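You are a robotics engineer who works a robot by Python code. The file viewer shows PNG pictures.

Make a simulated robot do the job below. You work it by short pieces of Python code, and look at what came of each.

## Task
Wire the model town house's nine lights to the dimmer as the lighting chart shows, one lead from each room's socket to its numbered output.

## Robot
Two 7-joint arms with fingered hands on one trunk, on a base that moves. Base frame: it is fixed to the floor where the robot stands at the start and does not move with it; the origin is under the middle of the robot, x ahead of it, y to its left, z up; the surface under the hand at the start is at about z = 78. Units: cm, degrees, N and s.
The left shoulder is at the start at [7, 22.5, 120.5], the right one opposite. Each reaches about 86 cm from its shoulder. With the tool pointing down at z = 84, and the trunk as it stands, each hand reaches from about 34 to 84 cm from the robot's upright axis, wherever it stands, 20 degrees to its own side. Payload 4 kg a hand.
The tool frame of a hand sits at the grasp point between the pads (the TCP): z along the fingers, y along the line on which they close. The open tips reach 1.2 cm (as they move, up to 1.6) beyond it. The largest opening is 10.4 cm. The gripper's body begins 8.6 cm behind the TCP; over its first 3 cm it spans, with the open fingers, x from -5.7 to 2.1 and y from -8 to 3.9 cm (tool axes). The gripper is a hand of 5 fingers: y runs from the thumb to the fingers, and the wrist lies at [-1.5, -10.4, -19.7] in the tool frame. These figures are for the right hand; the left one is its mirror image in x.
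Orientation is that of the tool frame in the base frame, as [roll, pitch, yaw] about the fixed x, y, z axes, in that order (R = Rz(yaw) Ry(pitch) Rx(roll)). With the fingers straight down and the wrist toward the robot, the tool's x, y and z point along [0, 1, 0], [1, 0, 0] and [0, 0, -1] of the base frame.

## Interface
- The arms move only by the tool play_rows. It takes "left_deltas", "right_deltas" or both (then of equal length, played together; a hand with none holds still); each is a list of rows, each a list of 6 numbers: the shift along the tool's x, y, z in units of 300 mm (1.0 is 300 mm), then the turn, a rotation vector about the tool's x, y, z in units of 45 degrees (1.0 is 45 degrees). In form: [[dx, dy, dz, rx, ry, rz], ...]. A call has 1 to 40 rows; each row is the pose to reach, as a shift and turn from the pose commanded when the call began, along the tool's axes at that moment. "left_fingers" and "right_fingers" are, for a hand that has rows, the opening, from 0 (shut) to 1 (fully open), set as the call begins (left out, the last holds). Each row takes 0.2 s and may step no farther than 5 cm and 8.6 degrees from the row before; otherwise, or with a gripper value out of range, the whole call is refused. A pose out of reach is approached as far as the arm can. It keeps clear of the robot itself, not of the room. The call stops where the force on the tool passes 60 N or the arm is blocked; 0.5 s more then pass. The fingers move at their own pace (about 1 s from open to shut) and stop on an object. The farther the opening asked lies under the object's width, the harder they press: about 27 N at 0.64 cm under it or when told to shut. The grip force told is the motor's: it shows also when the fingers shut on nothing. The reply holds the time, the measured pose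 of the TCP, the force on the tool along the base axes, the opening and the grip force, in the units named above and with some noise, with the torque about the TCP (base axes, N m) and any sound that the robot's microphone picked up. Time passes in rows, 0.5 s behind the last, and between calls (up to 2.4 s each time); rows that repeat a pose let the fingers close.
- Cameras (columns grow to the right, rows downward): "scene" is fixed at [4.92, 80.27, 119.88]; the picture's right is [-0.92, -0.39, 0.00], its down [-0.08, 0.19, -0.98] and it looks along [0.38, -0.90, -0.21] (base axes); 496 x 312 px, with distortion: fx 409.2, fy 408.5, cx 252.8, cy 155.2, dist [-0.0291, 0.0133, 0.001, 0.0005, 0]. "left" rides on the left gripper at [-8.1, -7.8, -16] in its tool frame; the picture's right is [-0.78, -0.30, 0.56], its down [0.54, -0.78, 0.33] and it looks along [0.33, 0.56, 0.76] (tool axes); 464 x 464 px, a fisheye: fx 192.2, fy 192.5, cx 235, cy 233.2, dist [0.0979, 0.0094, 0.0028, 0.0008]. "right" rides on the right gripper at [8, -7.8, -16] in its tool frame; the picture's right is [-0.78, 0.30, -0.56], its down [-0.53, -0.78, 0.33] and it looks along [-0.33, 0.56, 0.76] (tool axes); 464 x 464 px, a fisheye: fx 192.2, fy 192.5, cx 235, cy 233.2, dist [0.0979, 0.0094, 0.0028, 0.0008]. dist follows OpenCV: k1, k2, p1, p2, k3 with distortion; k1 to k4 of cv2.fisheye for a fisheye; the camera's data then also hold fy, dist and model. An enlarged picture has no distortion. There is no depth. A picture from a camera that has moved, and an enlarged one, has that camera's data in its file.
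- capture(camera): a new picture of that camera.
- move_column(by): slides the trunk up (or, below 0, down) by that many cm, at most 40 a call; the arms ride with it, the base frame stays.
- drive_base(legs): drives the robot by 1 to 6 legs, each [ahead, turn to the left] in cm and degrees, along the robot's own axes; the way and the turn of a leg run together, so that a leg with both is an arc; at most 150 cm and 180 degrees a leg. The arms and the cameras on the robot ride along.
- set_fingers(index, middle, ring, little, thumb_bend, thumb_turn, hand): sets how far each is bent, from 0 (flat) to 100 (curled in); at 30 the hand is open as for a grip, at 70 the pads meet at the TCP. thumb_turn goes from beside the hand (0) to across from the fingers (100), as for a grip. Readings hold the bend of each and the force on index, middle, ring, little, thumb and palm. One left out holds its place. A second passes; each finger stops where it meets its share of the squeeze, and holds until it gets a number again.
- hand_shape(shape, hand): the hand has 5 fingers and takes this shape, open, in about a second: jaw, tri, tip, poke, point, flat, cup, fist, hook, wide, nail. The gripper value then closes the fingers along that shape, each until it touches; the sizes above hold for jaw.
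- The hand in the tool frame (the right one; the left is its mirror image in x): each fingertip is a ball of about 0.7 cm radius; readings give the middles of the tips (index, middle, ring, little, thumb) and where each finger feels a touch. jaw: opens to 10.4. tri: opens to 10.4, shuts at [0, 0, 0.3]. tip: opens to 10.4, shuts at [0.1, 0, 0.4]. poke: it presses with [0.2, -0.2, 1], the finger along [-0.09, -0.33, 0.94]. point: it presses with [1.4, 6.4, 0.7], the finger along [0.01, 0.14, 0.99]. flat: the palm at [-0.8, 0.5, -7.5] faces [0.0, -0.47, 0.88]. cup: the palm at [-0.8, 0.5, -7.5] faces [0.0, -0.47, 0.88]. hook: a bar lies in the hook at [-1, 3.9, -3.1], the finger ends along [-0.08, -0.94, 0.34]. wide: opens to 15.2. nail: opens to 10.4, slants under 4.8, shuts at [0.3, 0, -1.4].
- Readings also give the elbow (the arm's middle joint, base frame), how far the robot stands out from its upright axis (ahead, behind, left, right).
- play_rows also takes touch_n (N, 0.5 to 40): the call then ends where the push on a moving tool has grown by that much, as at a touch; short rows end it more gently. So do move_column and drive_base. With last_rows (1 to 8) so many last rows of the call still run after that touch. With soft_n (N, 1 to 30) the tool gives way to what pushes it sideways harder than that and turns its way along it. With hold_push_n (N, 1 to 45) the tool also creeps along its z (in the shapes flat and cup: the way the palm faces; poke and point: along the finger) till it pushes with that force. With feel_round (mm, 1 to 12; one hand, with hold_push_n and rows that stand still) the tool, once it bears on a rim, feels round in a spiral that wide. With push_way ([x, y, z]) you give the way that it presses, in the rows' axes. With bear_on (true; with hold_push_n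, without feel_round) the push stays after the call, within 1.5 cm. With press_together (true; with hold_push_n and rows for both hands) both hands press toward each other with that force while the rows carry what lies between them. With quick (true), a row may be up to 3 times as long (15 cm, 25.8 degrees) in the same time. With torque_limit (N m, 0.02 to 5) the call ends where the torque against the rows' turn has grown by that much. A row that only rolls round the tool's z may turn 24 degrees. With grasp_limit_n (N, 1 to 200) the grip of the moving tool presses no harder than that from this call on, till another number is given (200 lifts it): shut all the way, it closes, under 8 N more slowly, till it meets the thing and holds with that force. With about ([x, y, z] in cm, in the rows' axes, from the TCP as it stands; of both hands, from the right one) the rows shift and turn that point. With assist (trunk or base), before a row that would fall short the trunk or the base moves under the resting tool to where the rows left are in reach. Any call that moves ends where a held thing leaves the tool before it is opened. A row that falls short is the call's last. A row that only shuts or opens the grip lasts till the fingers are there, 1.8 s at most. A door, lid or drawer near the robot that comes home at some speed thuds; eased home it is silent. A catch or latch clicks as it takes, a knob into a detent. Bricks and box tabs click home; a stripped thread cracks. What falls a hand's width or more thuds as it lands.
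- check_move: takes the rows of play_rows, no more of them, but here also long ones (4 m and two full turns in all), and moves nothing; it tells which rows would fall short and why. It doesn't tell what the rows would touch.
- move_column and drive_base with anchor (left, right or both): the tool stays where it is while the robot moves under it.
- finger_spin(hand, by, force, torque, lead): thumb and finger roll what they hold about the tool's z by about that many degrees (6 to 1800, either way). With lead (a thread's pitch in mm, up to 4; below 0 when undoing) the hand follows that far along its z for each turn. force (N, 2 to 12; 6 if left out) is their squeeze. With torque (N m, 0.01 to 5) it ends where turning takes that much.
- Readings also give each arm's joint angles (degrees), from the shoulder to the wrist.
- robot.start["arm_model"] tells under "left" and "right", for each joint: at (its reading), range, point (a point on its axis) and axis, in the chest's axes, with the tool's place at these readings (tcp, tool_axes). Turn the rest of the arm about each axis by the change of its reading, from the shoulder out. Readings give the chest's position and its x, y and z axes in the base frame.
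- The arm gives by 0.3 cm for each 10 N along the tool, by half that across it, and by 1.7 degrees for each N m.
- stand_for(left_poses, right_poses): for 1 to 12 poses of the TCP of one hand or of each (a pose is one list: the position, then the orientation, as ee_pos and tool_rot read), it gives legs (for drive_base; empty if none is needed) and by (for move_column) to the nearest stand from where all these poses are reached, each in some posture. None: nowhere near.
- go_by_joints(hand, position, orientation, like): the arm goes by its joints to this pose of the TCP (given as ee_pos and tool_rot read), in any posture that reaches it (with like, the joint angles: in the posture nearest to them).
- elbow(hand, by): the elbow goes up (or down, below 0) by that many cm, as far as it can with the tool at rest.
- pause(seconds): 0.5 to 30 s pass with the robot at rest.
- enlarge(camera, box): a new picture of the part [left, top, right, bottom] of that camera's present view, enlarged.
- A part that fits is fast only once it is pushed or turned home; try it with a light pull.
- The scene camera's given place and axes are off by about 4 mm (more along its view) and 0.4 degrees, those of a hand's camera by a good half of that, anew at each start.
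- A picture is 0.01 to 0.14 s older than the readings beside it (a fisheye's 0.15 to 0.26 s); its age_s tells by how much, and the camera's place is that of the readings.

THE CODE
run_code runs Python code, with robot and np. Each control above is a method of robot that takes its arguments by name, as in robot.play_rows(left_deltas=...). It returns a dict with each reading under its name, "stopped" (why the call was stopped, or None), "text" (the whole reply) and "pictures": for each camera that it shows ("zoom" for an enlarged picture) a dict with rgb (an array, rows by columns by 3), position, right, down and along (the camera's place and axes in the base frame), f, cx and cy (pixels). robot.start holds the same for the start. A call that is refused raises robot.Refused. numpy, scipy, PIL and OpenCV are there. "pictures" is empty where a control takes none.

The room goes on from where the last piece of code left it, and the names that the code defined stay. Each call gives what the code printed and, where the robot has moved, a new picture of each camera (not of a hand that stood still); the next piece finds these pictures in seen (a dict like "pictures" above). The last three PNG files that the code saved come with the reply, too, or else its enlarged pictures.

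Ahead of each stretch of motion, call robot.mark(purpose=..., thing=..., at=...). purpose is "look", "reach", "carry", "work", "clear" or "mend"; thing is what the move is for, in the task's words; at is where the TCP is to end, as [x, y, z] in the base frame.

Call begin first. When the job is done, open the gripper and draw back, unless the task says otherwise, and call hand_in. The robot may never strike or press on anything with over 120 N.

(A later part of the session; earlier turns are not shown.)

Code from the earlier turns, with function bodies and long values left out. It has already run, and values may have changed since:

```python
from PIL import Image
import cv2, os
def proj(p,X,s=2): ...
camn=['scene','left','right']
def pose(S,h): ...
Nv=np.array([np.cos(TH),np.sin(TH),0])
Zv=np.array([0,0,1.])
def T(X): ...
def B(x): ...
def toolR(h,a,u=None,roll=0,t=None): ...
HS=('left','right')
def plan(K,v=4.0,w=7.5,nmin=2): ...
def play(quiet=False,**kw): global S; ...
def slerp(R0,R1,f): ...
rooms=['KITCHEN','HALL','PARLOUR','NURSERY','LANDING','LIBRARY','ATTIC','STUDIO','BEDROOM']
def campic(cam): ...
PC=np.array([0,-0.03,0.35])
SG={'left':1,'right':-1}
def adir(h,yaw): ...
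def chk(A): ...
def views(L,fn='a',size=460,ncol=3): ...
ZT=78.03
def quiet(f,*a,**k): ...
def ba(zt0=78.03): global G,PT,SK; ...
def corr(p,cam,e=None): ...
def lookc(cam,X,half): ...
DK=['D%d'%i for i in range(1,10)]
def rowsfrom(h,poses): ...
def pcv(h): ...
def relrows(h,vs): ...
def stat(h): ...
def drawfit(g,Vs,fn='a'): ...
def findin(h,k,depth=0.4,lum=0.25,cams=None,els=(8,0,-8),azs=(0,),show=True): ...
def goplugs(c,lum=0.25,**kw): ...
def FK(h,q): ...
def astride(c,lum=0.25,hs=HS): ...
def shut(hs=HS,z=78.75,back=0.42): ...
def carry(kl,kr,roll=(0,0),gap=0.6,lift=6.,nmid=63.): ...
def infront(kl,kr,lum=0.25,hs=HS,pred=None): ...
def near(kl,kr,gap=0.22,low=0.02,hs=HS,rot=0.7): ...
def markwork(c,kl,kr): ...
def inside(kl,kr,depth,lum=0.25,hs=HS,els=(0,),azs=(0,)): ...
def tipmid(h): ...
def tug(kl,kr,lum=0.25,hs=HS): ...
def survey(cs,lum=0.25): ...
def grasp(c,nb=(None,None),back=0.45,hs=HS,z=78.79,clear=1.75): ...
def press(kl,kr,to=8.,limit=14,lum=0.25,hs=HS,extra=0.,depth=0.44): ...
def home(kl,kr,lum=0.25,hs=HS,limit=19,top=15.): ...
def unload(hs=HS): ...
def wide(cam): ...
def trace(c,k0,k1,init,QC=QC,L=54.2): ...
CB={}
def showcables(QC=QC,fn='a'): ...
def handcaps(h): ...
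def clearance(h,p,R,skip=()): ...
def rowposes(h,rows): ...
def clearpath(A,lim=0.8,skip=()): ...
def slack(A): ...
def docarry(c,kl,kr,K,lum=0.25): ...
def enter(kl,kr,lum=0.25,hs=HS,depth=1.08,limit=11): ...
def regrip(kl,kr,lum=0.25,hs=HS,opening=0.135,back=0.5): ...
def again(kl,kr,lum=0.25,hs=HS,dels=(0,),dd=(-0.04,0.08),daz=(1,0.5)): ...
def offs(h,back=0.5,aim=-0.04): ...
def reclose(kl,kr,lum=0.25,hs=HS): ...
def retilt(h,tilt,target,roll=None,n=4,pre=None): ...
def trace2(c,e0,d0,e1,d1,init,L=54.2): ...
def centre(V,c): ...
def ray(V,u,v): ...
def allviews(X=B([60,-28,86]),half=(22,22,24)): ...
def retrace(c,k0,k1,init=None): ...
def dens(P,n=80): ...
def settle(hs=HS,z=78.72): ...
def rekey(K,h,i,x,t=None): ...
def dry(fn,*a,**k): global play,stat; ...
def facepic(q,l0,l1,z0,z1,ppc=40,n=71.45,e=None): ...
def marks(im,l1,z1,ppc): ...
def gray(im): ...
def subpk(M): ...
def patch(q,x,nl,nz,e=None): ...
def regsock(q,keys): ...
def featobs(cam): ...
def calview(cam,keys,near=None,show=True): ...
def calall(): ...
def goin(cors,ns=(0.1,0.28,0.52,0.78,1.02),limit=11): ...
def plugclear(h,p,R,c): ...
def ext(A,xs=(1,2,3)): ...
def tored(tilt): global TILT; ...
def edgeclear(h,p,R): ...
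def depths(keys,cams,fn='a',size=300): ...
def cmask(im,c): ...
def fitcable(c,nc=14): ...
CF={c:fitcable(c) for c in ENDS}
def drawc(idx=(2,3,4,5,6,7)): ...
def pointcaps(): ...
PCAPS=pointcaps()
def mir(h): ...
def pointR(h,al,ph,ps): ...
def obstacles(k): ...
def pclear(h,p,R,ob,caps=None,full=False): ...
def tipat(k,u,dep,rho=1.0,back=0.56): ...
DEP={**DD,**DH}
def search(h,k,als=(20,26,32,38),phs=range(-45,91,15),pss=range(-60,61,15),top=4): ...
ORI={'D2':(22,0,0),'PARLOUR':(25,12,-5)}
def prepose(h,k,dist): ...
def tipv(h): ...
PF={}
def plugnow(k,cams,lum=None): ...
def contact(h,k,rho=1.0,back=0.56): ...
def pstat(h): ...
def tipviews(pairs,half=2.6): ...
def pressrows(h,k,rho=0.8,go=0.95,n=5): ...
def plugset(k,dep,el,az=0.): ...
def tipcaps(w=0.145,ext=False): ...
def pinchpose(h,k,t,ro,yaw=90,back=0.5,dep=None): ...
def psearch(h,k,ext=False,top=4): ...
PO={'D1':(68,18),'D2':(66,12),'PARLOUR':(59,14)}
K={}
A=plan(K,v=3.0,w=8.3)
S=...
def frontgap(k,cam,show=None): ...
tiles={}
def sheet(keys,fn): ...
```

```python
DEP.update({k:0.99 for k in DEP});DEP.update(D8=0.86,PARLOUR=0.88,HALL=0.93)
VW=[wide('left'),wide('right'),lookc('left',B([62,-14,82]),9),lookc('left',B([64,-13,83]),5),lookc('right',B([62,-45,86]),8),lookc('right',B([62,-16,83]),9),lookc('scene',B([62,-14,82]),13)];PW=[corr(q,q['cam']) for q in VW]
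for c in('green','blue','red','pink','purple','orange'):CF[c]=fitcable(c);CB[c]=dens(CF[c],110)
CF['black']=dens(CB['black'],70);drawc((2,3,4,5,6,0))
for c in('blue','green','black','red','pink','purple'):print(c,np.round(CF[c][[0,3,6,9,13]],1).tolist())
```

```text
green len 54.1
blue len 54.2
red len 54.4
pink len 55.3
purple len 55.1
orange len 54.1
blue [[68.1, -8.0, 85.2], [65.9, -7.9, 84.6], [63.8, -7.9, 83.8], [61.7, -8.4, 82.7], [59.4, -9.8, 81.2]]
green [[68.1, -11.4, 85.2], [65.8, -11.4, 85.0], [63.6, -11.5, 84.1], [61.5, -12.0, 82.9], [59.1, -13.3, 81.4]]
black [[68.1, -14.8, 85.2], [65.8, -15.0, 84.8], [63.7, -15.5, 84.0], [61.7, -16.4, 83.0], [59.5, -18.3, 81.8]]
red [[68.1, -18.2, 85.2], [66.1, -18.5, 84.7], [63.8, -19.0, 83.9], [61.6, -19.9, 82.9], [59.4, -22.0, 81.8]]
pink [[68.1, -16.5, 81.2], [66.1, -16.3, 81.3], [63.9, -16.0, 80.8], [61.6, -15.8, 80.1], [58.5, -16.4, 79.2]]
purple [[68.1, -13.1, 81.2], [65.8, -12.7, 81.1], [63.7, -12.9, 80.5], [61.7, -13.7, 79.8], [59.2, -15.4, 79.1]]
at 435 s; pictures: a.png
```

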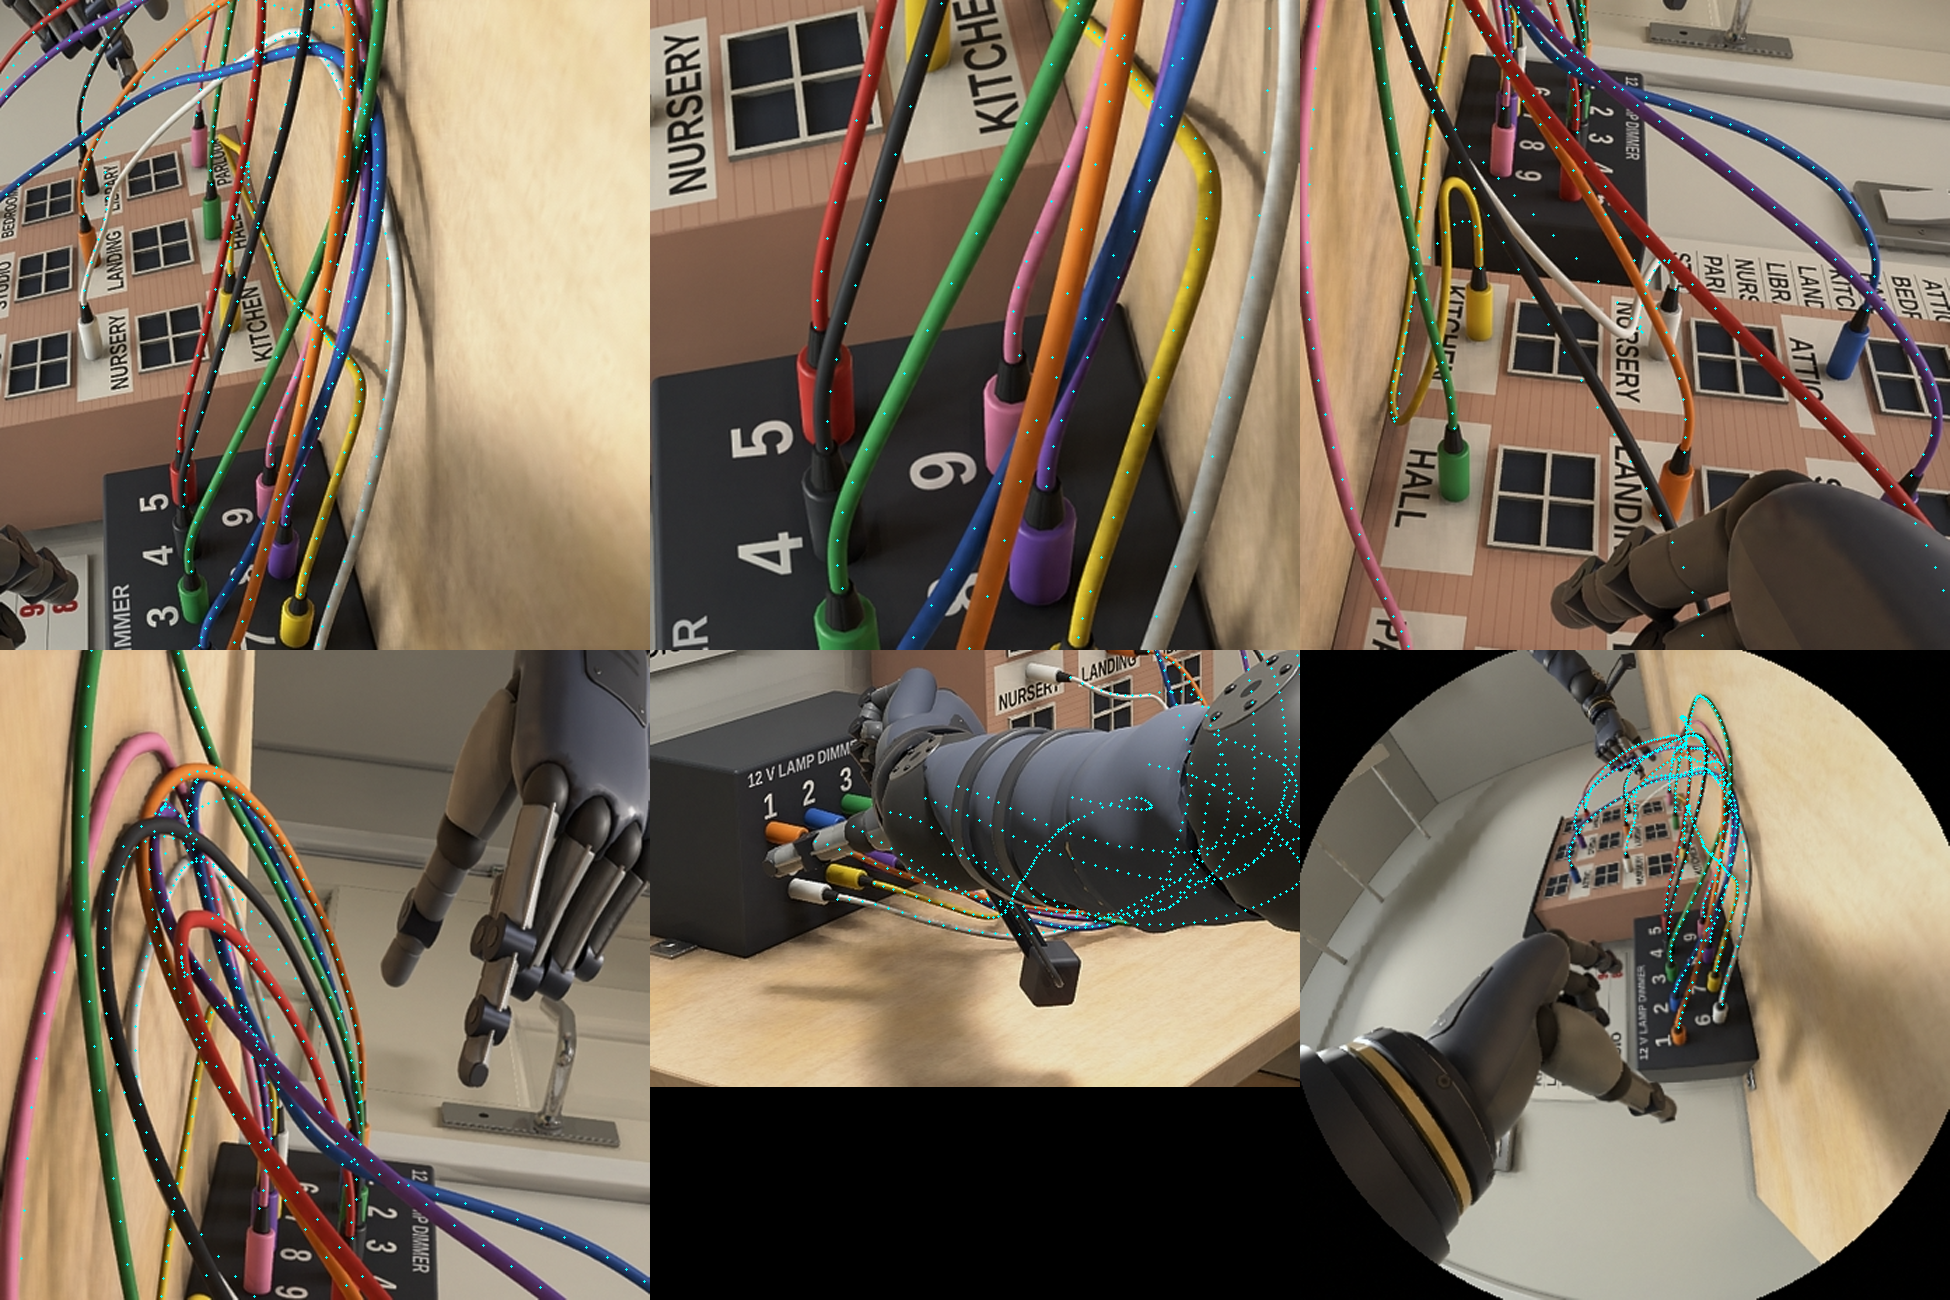

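```python
PO.update(D8=(59,8),PARLOUR=(62,8))
def kp(t,x,R):return (t,B(x)-R@PC,R)
pl,Rl=pinchpose('left','D8',*PO['D8']);pr,Rr=pinchpose('right','PARLOUR',*PO['PARLOUR'])
gl=T(pl+Rl@PC)+[0,0,0.02];gr=T(pr+Rr@PC)+[0,0,-0.12];print(gl,gr)
R0l,R0r=pose(S,'left')[1],pose(S,'right')[1]
K={'left':[kp(0.38,[64.3,-10.5,88.0],slerp(R0l,Rl,0.6)),kp(0.66,[64.5,-13.35,85.9],Rl),kp(1,[66.6,-13.4,83.15],Rl)],
   'right':[kp(0.5,[65.8,-54.2,83.7],slerp(R0r,Rr,0.6)),kp(1,[67.0,-51.6,82.9],Rr)]}
A=plan(K,v=2.4,w=8.3);chk(A)
ob=obstacles('D8')
for j,(p,R) in enumerate(rowposes('left',A['left_deltas'])):print(j+1,T(p+R@PC).round(1),pclear('left',p,R,ob,tipcaps(0.55),True))
for w,f in((0.55,0),(0.35,0),(0.145,0),(0.145,0.3),(0.145,0.6),(0.145,1),(0.04,1.1)):
    x=np.array([66.6,-13.4,83.15])*(1-f)+gl*f;print(w,f,pclear('left',B(x)-Rl@PC,Rl,ob,tipcaps(w),True))
ob=obstacles('PARLOUR')
for j,(p,R) in enumerate(rowposes('right',A['right_deltas'])+[(B(gr)-Rr@PC,Rr)]):print(j+1,T(p+R@PC).round(1),pclear('right',p,R,ob,tipcaps(0.145),True))
print('cams',T(pl+Rl@[-8,-7.8,-16]).round(1),T(pr+Rr@[8,-7.8,-16]).round(1))
A2={h+'_deltas':rowsfrom(h,rowposes(h,A[h+'_deltas'])+[(p,R),(p+Nv*1.2,R)]) for h,p,R in(('left',pl,Rl),('right',pr,Rr))};chk(A2)
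```

```text
[ 69.66 -13.13  81.24] [ 69.65 -50.9   81.31]
10 rows; every row is in reach
1 [65.  -4.7 88.1] [(3.43, 'blue', 0), (3.43, 'orange', 3), (4.13, 'blue', 1)]
2 [64.8 -6.8 88.2] [(2.21, 'orange', 3), (3.21, 'green', 0), (3.54, 'orange', 4)]
3 [64.5 -9.2 88.2] [(2.01, 'orange', 3), (3.24, 'orange', 4), (3.28, 'green', 0)]
4 [ 64.3 -10.7  87.9] [(2.12, 'blue', 3), (3.08, 'black', 0), (3.43, 'orange', 4)]
5 [ 64.2 -12.   87.3] [(1.65, 'blue', 3), (2.35, 'black', 0), (3.01, 'blue', 4)]
6 [ 64.3 -13.   86.4] [(1.38, 'green', 3), (1.79, 'black', 0), (2.5, 'black', 1)]
7 [ 64.7 -13.4  85.6] [(0.62, 'green', 3), (1.32, 'red', 0), (1.69, 'green', 4)]
8 [ 65.4 -13.5  84.5] [(0.58, 'green', 3), (0.66, 'red', 0), (0.83, 'red', 1)]
9 [ 66.2 -13.4  83.6] [(0.33, 'red', 1), (0.52, 'red', 0), (0.64, 'blue', 4)]
10 [ 66.6 -13.4  83.2] [(0.21, 'red', 1), (0.56, 'red', 2), (0.58, 'red', 0)]
0.55 0 [(0.21, 'red', 1), (0.56, 'red', 2), (0.58, 'red', 0)]
0.35 0 [(0.06, 'green', 4), (0.3, 'green', 3), (0.49, 'black', 1)]
0.145 0 [(-0.61, 'green', 4), (-0.27, 'green', 3), (-0.01, 'black', 1)]
0.145 0.3 [(-0.17, 'green', 4), (0.03, 'black', 7), (0.27, 'green', 5)]
0.145 0.6 [(-0.72, 'black', 7), (-0.06, 'green', 5), (-0.03, 'black', 6)]
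0.145 1 [(-0.38, 'black', 7), (-0.36, 'black', 2), (-0.29, 'blue', 5)]
0.04 1.1 [(-0.52, 'black', 2), (-0.38, 'black', 10), (-0.34, 'blue', 5)]
1 [ 65.2 -56.2  84.3] [(2.03, 'black', 2), (2.15, 'black', 1), (2.73, 'black', 6)]
2 [ 65.3 -55.8  84.2] [(1.72, 'black', 2), (1.84, 'black', 1), (2.35, 'black', 6)]
3 [ 65.4 -55.3  84. ] [(1.36, 'black', 2), (1.48, 'black', 1), (1.84, 'black', 6)]
4 [ 65.6 -54.7  83.9] [(1.03, 'black', 2), (1.15, 'black', 1), (1.3, 'black', 9)]
5 [ 65.8 -54.2  83.7] [(0.7, 'black', 9), (0.76, 'black', 2), (0.8, 'black', 10)]
6 [ 66.  -53.6  83.5] [(0.07, 'black', 9), (0.17, 'black', 10), (0.46, 'black', 2)]
7 [ 66.4 -52.9  83.3] [(-0.62, 'black', 9), (-0.51, 'black', 10), (-0.09, 'black', 6)]
8 [ 66.7 -52.3  83.1] [(-1.08, 'black', 9), (-0.62, 'black', 6), (-0.45, 'black', 10)]
9 [ 66.9 -51.8  83. ] [(-1.0, 'black', 6), (-0.78, 'black', 9), (-0.49, 'black', 2)]
10 [ 67.  -51.6  82.9] [(-1.13, 'black', 6), (-0.64, 'black', 9), (-0.6, 'black', 2)]
11 [ 69.6 -50.9  81.3] [(-1.24, 'black', 8), (-0.98, 'black', 11), (-0.42, 'black', 9)]
cams [51.5 -5.2 81.7] [ 51.5 -58.7  81. ]
12 rows; every row is in reach
at 438 s; pictures: scene
```

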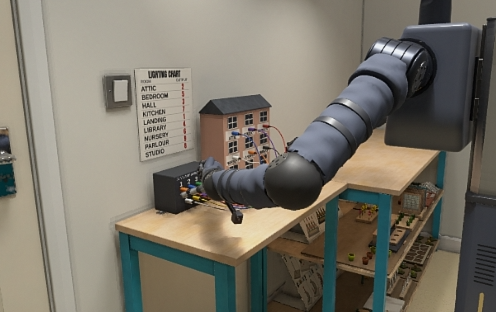

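```python
robot.mark(purpose='reach',thing='purple plug in output 8 and pink plug in the Parlour socket',at=K['left'][-1][1].tolist())
play(quiet=True,**A,left_fingers=0.55,right_fingers=0.145)
for h in HS:stat(h)
quiet(calall)
views([('left',B([66.5,-13.3,83]),5.5),('scene',B([66.5,-13.3,83]),6),('right',B([66.5,-13.3,83]),6),('right',B([68,-51,83.5]),5),('left',B([65,-50,85]),8),('scene',B([65,-50,85]),10)],size=520)
for h in HS:print(h,T(pcv(h)).round(2))
```

```text
None pc [ 66.6  -13.21  83.06] F [-0.05  0.3  -0.3 ] [0.0, 0.0] [] [[0.04, 3.64, 0.44], [0.05, -3.71, 0.28]] []
None pc [ 67.02 -51.47  82.8 ] F [ 0.46 -0.33  0.  ] [0.1, 0.0] [] [[-0.02, 1.46, 0.38], [0.02, -1.51, 0.28]] []
left [ 66.45 -13.37  83.04]
right [ 67.   -51.47  82.82]
at 440 s; pictures: scene, right, left, a.png
```

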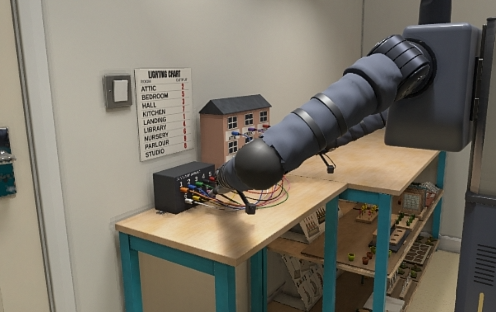

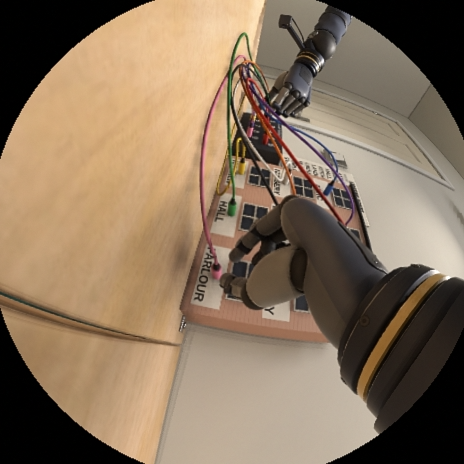

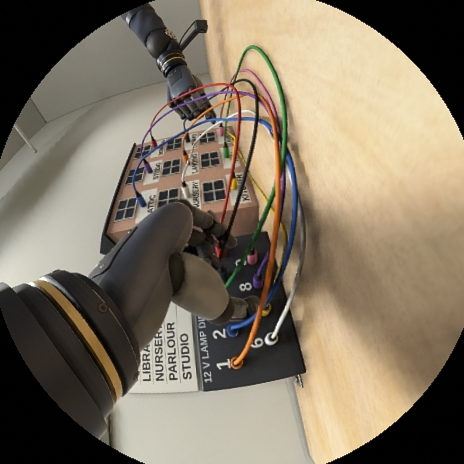

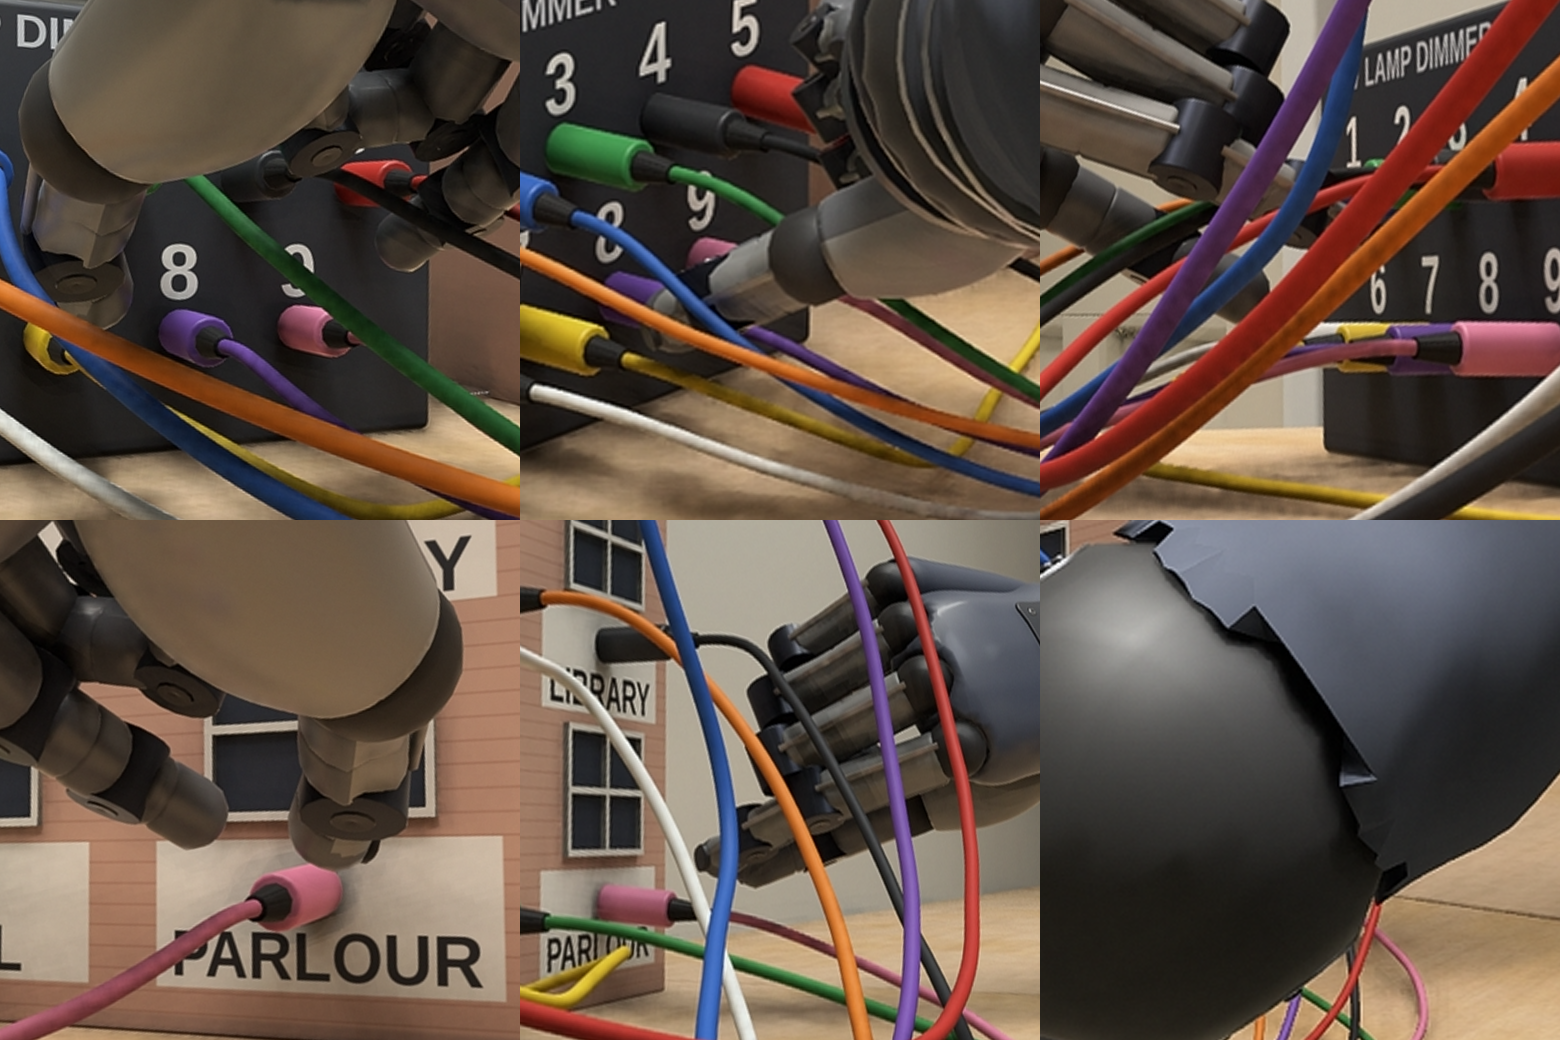

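```python
plugset('D8',0.86,1.4,0.);plugset('PARLOUR',0.88,4.5,-0.3)
kw={}
for h,k in zip(HS,('D8','PARLOUR')):
    f=PF[k];R=pose(S,h)[1];u=np.cross(R[:,1],f['a'])*SG[h];d=T(f['c']-0.5*f['a']+0.09*u-pcv(h));print(h,d)
    W=[(0.06,0.2,0.02),(0.22,0.6,0.12),(0.5,0.9,0.38),(0.78,1,0.68),(0.95,1,0.92),(1,1,1)] if h=='left' else [(0.1,0.35,0.04),(0.28,0.75,0.16),(0.52,0.95,0.4),(0.78,1,0.68),(0.95,1,0.92),(1,1,1)]
    kw[h+'_deltas']=relrows(h,[d*w for w in W])
play(quiet=True,**kw,left_fingers=0.145)
for h in HS:stat(h)
def check2(pairs):
    quiet(calall);ims=[]
    for h,k in pairs:
        cams=[h,'right' if h=='left' else 'left']+(['scene'] if h=='left' else [])
        f=findin(h,k,(0.87,0.98),0.25,cams=cams,els=(T(PF[k]['a'])[2]*57.3,));print('   offs',offs(h)[0]);ims.append(np.hstack(f['ims']+[np.zeros_like(f['ims'][0])]*(3-len(cams))))
    Image.fromarray(np.vstack(ims)).save('a.png')
PAIR=[('left','D8'),('right','PARLOUR')];check2(PAIR)
```

```text
left [ 3.2   0.26 -1.78]
right [ 2.65  0.57 -1.46]
None pc [ 69.49 -12.96  81.22] F [-3.35  0.05  0.5 ] [0.0, 0.0] [] [[0.03, 1.6, 0.45], [-0.05, -1.55, 0.29]] []
None pc [ 69.58 -51.08  81.38] F [-1.56 -0.36 -0.3 ] [0.1, 0.1] [] [[-0.02, 1.46, 0.38], [0.02, -1.51, 0.28]] []
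left D8 depth 0.83 az -0.6 el 0.6 ahead 0.67 up -0.10 side 0.05 [32, 11, 15] [58, 51]
   offs [ 0.14 -0.02 -0.03]
right PARLOUR depth 0.85 az -0.7 el 4.6 ahead 0.58 up -0.14 side 0.03 [48, 13] [58, 61]
   offs [ 0.07  0.03 -0.08]
at 442 s; pictures: scene, right, left, a.png
```

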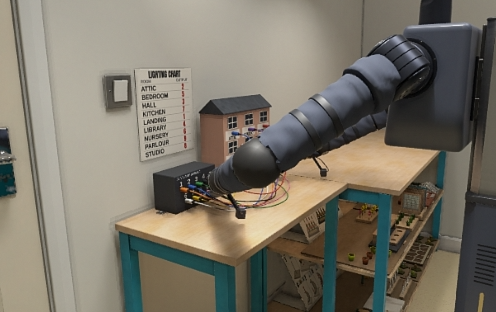

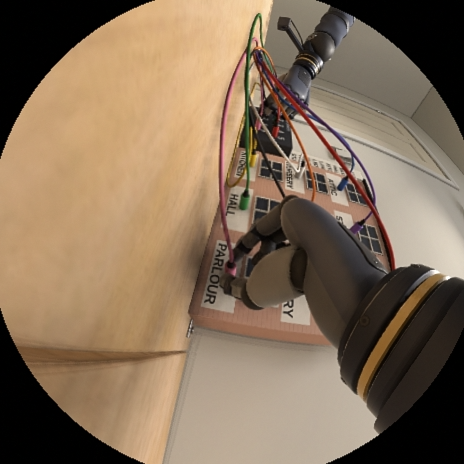

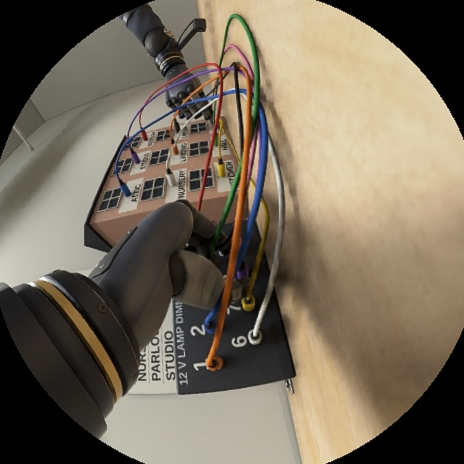

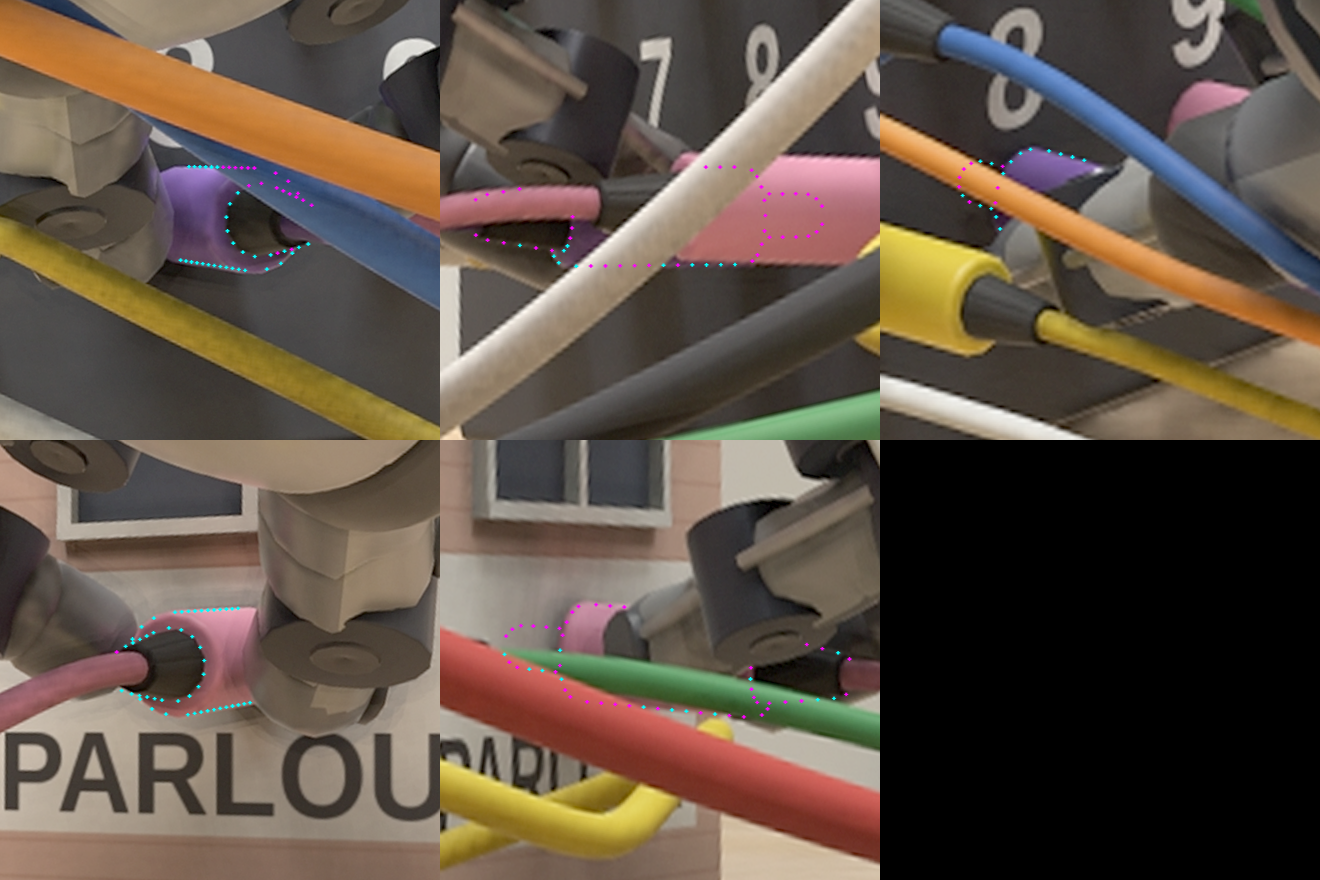

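```python
for h in HS:print(h,S[h+'_finger forces'],S.get(h+'_touch'),T(np.array(S[h+'_torque'])).round(3),S[h+'_fingertips'])
views([('scene',B([67.5,-14,84.5]),3.5),('right',B([67,-15.5,84.5]),4),('left',B([66,-13.5,84]),4.5),('scene',B([62,-10,84]),7),('left',B([67,-50,87]),6),('right',B([64,-47,85]),6)],size=520)
```

```text
left [0.0, 0.1, 0.1, 0.1, 0.0, 0.1] None [-0.03 -0.08 -0.08] [[0.03, 1.6, 0.45], [0.89, -0.32, -4.7], [2.55, -0.69, -5.58], [3.7, -0.88, -6.2], [-0.05, -1.55, 0.29]]
right [0.1, 0.0, 0.0, 0.1, 0.1, 0.0] None [-0.01 -0.03  0.01] [[-0.02, 1.46, 0.38], [-0.88, -0.4, -4.75], [-2.55, -0.67, -5.57], [-3.64, -0.85, -6.23], [0.02, -1.51, 0.28]]
at 442 s; pictures: a.png
```

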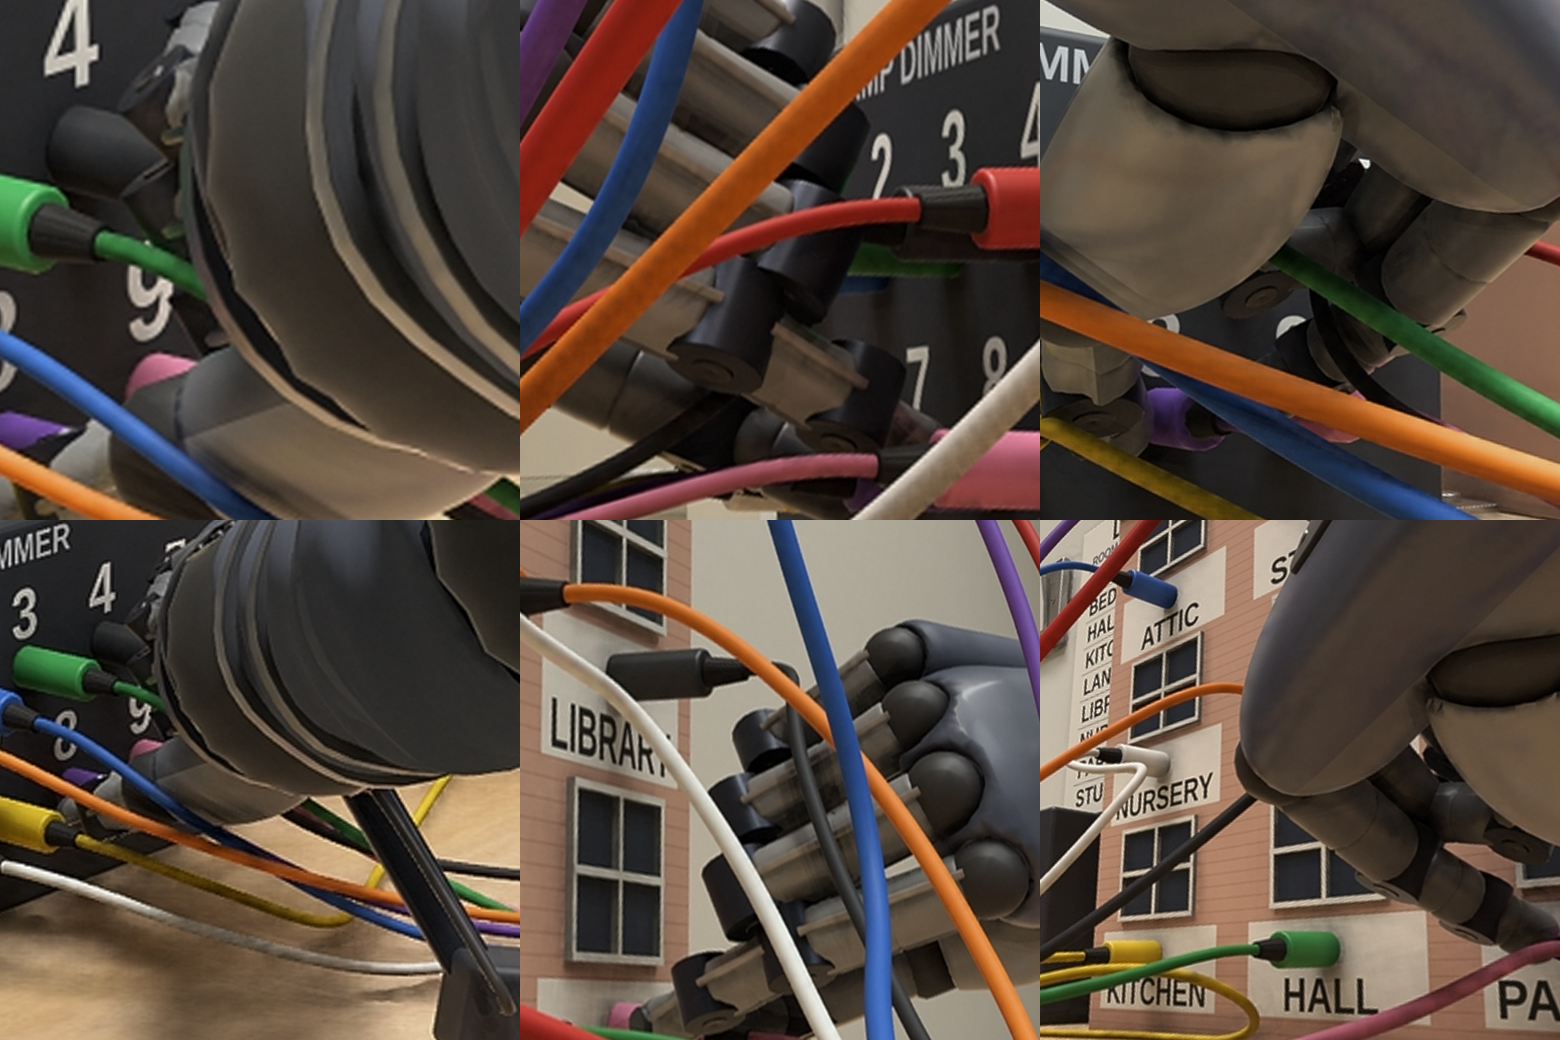

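```python
robot.mark(purpose='work',thing='press the purple plug home in output 8 and the pink plug in the Parlour socket',at=(pose(S,'left')[0]+0.3*Nv).tolist())
play(quiet=True,left_deltas=relrows('left',[[0.05,-0.02,-0.02]]*3),right_deltas=relrows('right',[[0.05,0.03,-0.06]]*3),left_fingers=0,right_fingers=0,grasp_limit_n=7.5)
for h in HS:stat(h)
check2(PAIR)
```

```text
None pc [ 69.59 -13.18  81.34] F [-4.1  -0.62  0.24] [7.8, 9.2] [[-0.16, 0.71, 0.39], [-0.15, -0.46, 0.48]] [[-0.17, 1.11, 0.47], [-0.01, -1.13, 0.33]] []
None pc [ 69.58 -51.03  81.43] F [-0.96  0.4   0.44] [8.4, 8.0] [[0.1, 0.5, 0.52], [0.11, -0.7, 0.43]] [[0.1, 0.92, 0.41], [0.02, -1.24, 0.27]] []
left D8 depth 0.84 az 2.2 el 0.5 ahead 0.58 up -0.08 side 0.00 [23, 13, 16] [52, 36]
   offs [ 0.07 -0.    0.03]
right PARLOUR depth 0.87 az 0.6 el 3.8 ahead 0.59 up -0.15 side -0.07 [13, 15] [27, 28]
   offs [ 0.08 -0.   -0.06]
at 444 s; pictures: scene, right, left, a.png
```

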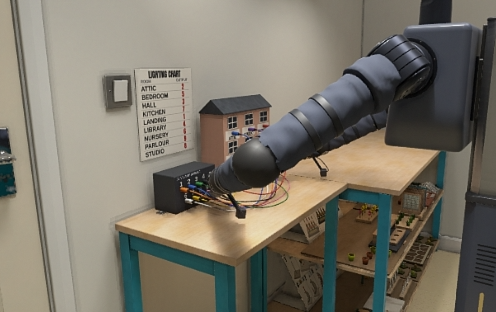

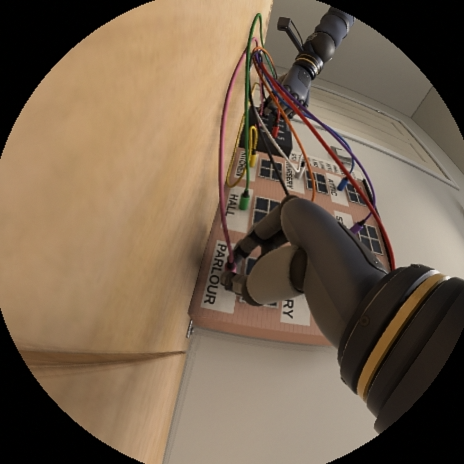

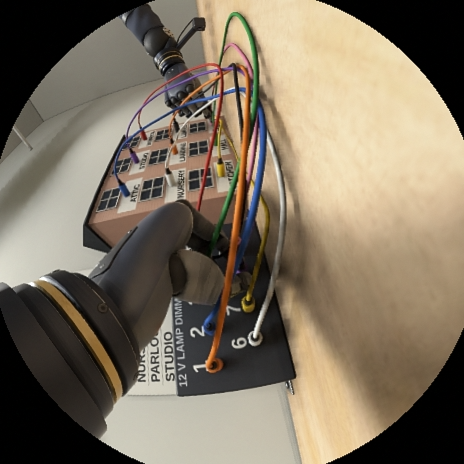

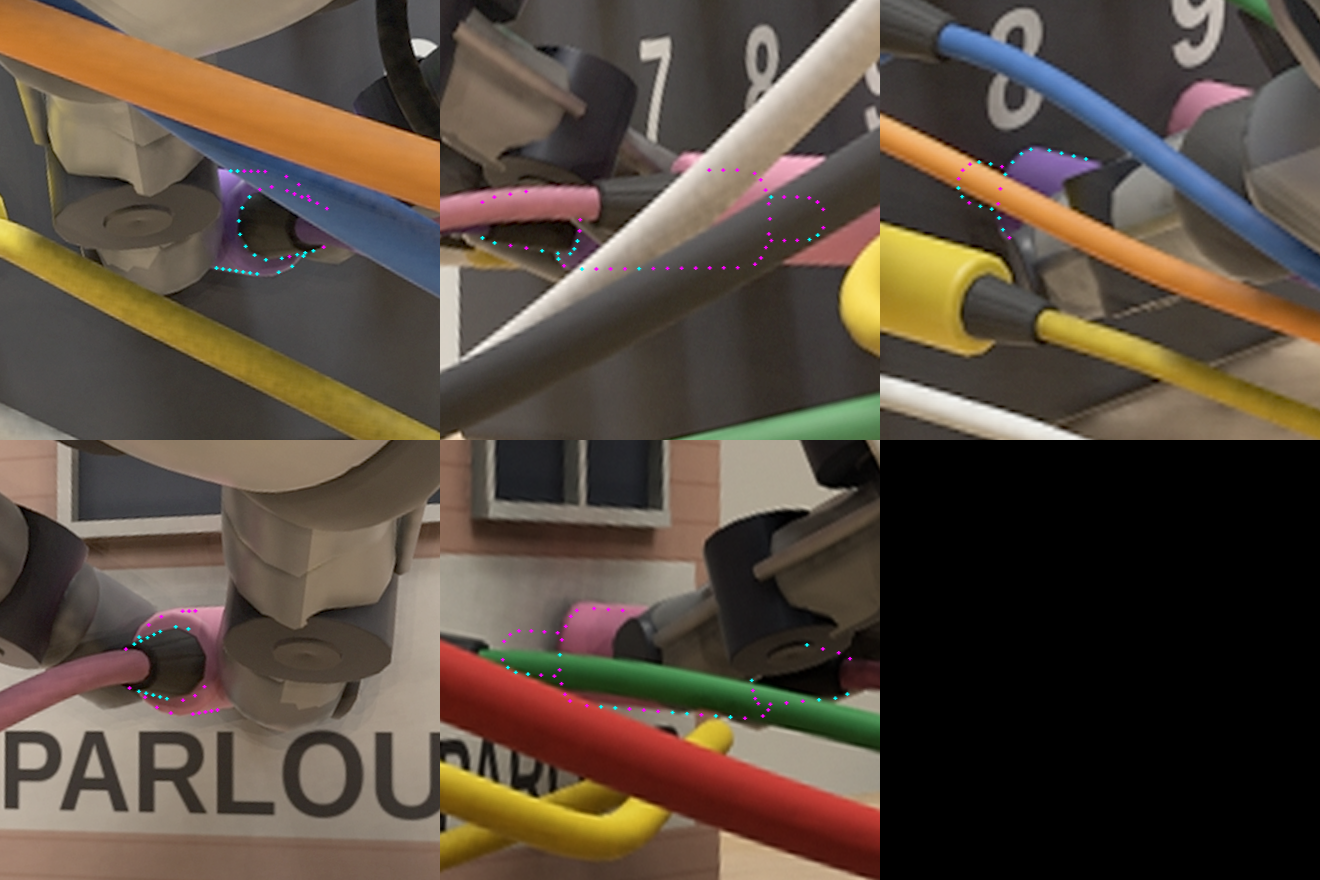

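```python
play(quiet=True,left_deltas=relrows('left',[[0.15,0.04,0],[0.4,0.08,-0.01],[0.7,0.11,-0.02],[1.0,0.14,-0.03],[1.0,0.14,-0.03]]),right_deltas=relrows('right',[[0.1,0,0.09],[0.32,-0.02,0.15],[0.62,-0.04,0.16],[0.95,-0.06,0.16],[0.95,-0.06,0.16]]),grasp_limit_n=13)
for h in HS:stat(h);print(S[h+'_finger forces'],T(np.array(S[h+'_torque'])).round(3))
check2(PAIR)
def gaps(keys,fn='b'):
    tiles.clear()
    for k in keys:
        for cam in camn:
            try:o=frontgap(k,cam)
            except Exception:o=None
            if o:tiles[k,cam]=o
    sheet(keys,fn)
gaps(['D3','D4','D7','D8','D9','PARLOUR','HALL','LIBRARY'])
```

```text
None pc [ 69.83 -13.18  81.36] F [-13.83   0.23   0.2 ] [14.3, 16.6] [[-0.01, 0.67, 0.36], [-0.09, -0.44, 0.43]] [[-0.17, 1.11, 0.47], [-0.16, -1.0, 0.33]] []
[14.3, 0.1, 0.0, 0.1, 16.6, 0.0] [ 0.05 -0.07 -0.01]
None pc [ 69.77 -50.88  81.68] F [-12.3    0.18   0.1 ] [14.7, 15.0] [[0.16, 0.39, 0.49], [0.11, -0.66, 0.34]] [[0.1, 0.92, 0.41], [0.12, -1.23, 0.26]] []
[14.7, 0.1, 0.0, 0.0, 15.0, 0.1] [-0.02 -0.01  0.02]
left D8 depth 0.97 az 4.4 el 1.5 ahead 0.47 up -0.13 side -0.01 [23, 13, 16] [47, 52]
   offs [-0.03  0.02  0.02]
right PARLOUR depth 0.80 az 0.0 el 1.1 ahead 0.27 up -0.21 side -0.07 [37, 16] [53, 53]
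   offs [-0.2   0.01 -0.1 ]
at 445 s; pictures: scene, a.png, b.png
```

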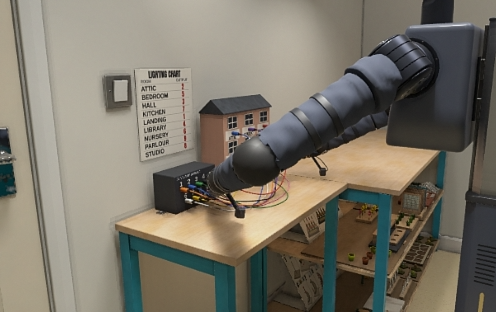

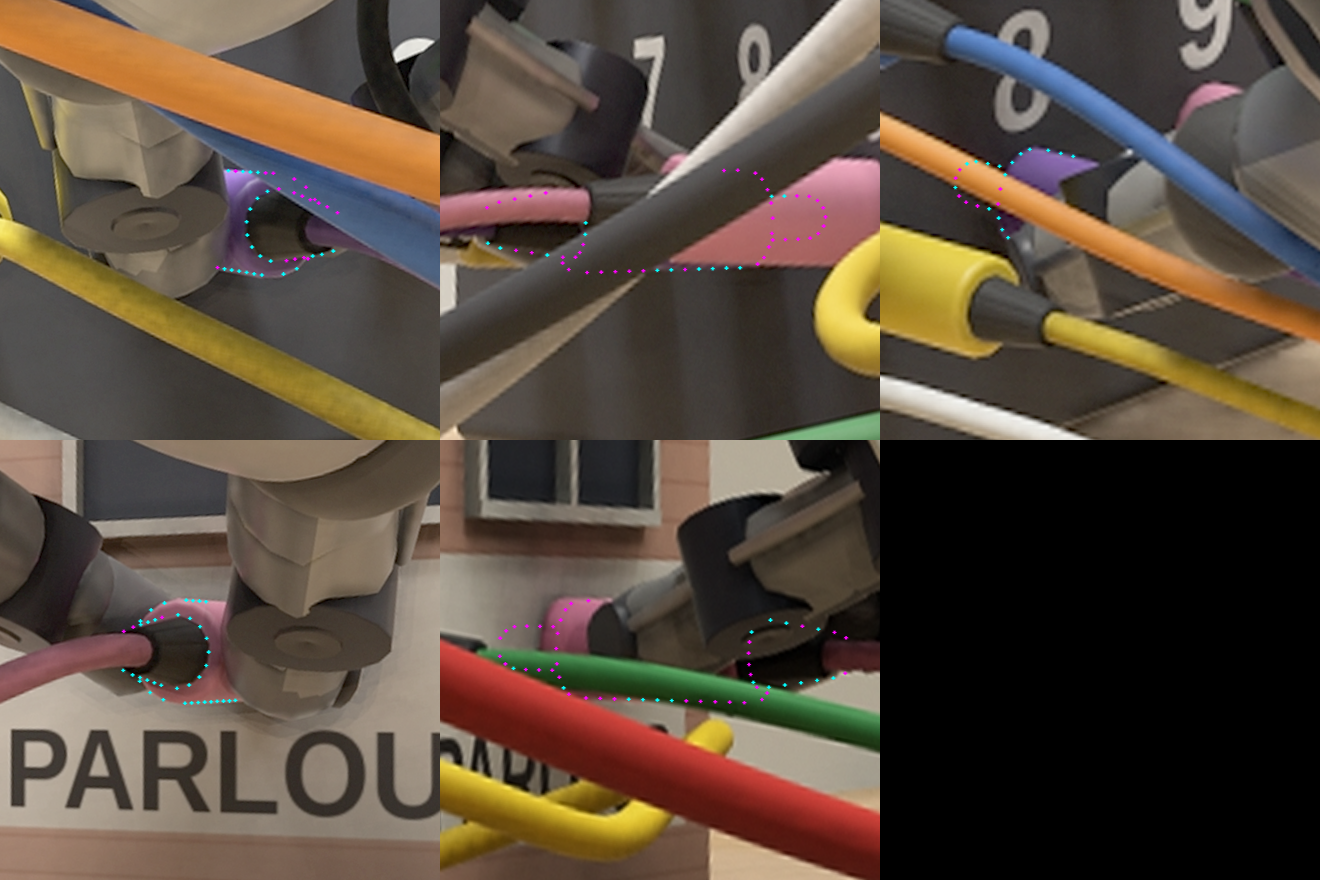

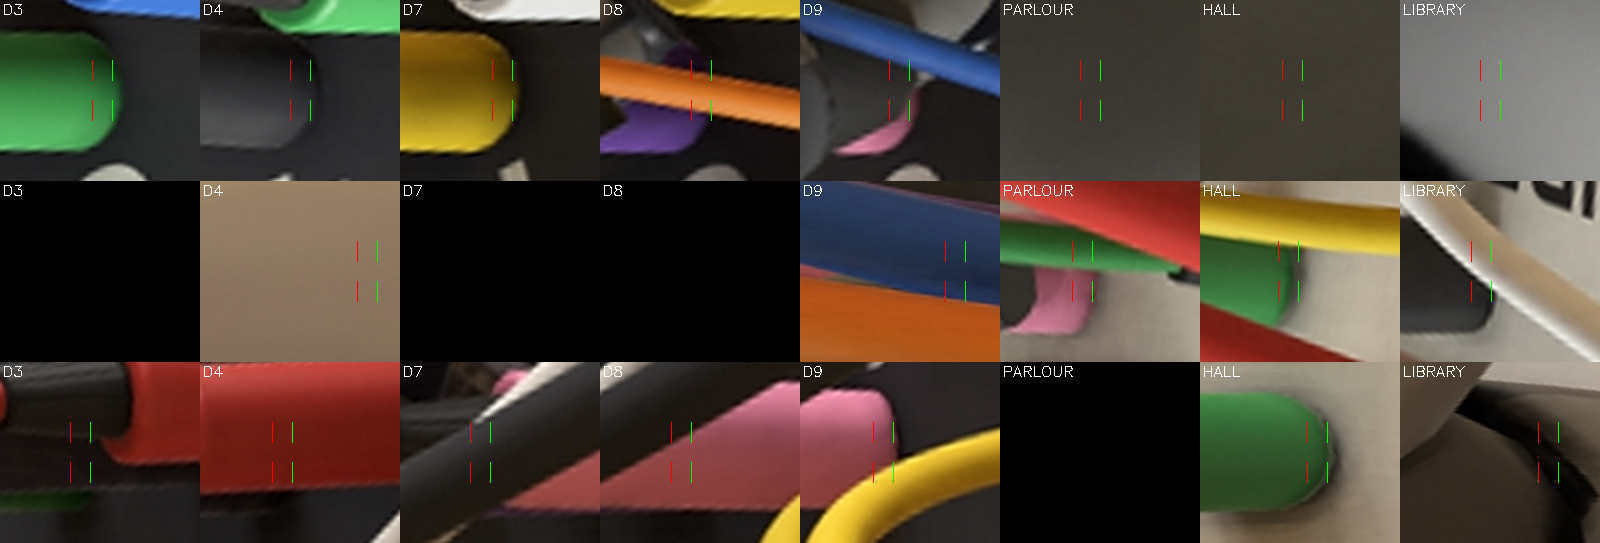

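```python
play(quiet=True,left_deltas=relrows('left',[[0.12,0.04,0],[0.28,0.07,0],[0.45,0.09,0],[0.45,0.09,0]]),right_deltas=relrows('right',[[-0.3,0.02,0],[-0.6,0.04,0],[-0.8,0.05,0],[-0.8,0.05,0]]),grasp_limit_n=14.5)
for h in HS:stat(h);print(T(np.array(S[h+'_torque'])).round(3))
check2(PAIR);gaps(['D3','D4','D7','D8','D9','PARLOUR','HALL','LIBRARY'])
```

```text
None pc [ 70.21 -13.08  80.78] F [-20.12  -0.31  -1.4 ] [16.6, 12.3] [[0.0, 0.41, 0.08], [1.44, 2.26, -3.14], [2.6, 0.99, -3.89], [0.2, -0.26, 0.24]] [[-0.35, 0.75, 0.27], [0.01, -0.78, 0.13]] []
[-0.03 -0.25 -0.16]
None pc [ 69.67 -51.    81.68] F [-1.22  2.43  0.2 ] [15.4, 13.2] [[0.18, 0.47, 0.51], [0.09, -0.68, 0.22]] [[0.12, 0.94, 0.48], [0.01, -1.19, 0.31]] []
[ 0.03 -0.01  0.01]
left D8 depth 1.24 az -4.0 el 2.2 ahead 0.37 up 0.46 side -0.07 [5, 5, 7] [17, 13]
   offs [-0.11  0.16  0.44]
right PARLOUR depth 0.86 az 0.6 el 0.5 ahead 0.47 up -0.21 side -0.05 [35, 19] [54, 50]
   offs [-0.02  0.01 -0.1 ]
at 447 s; pictures: scene, left, a.png, b.png
```

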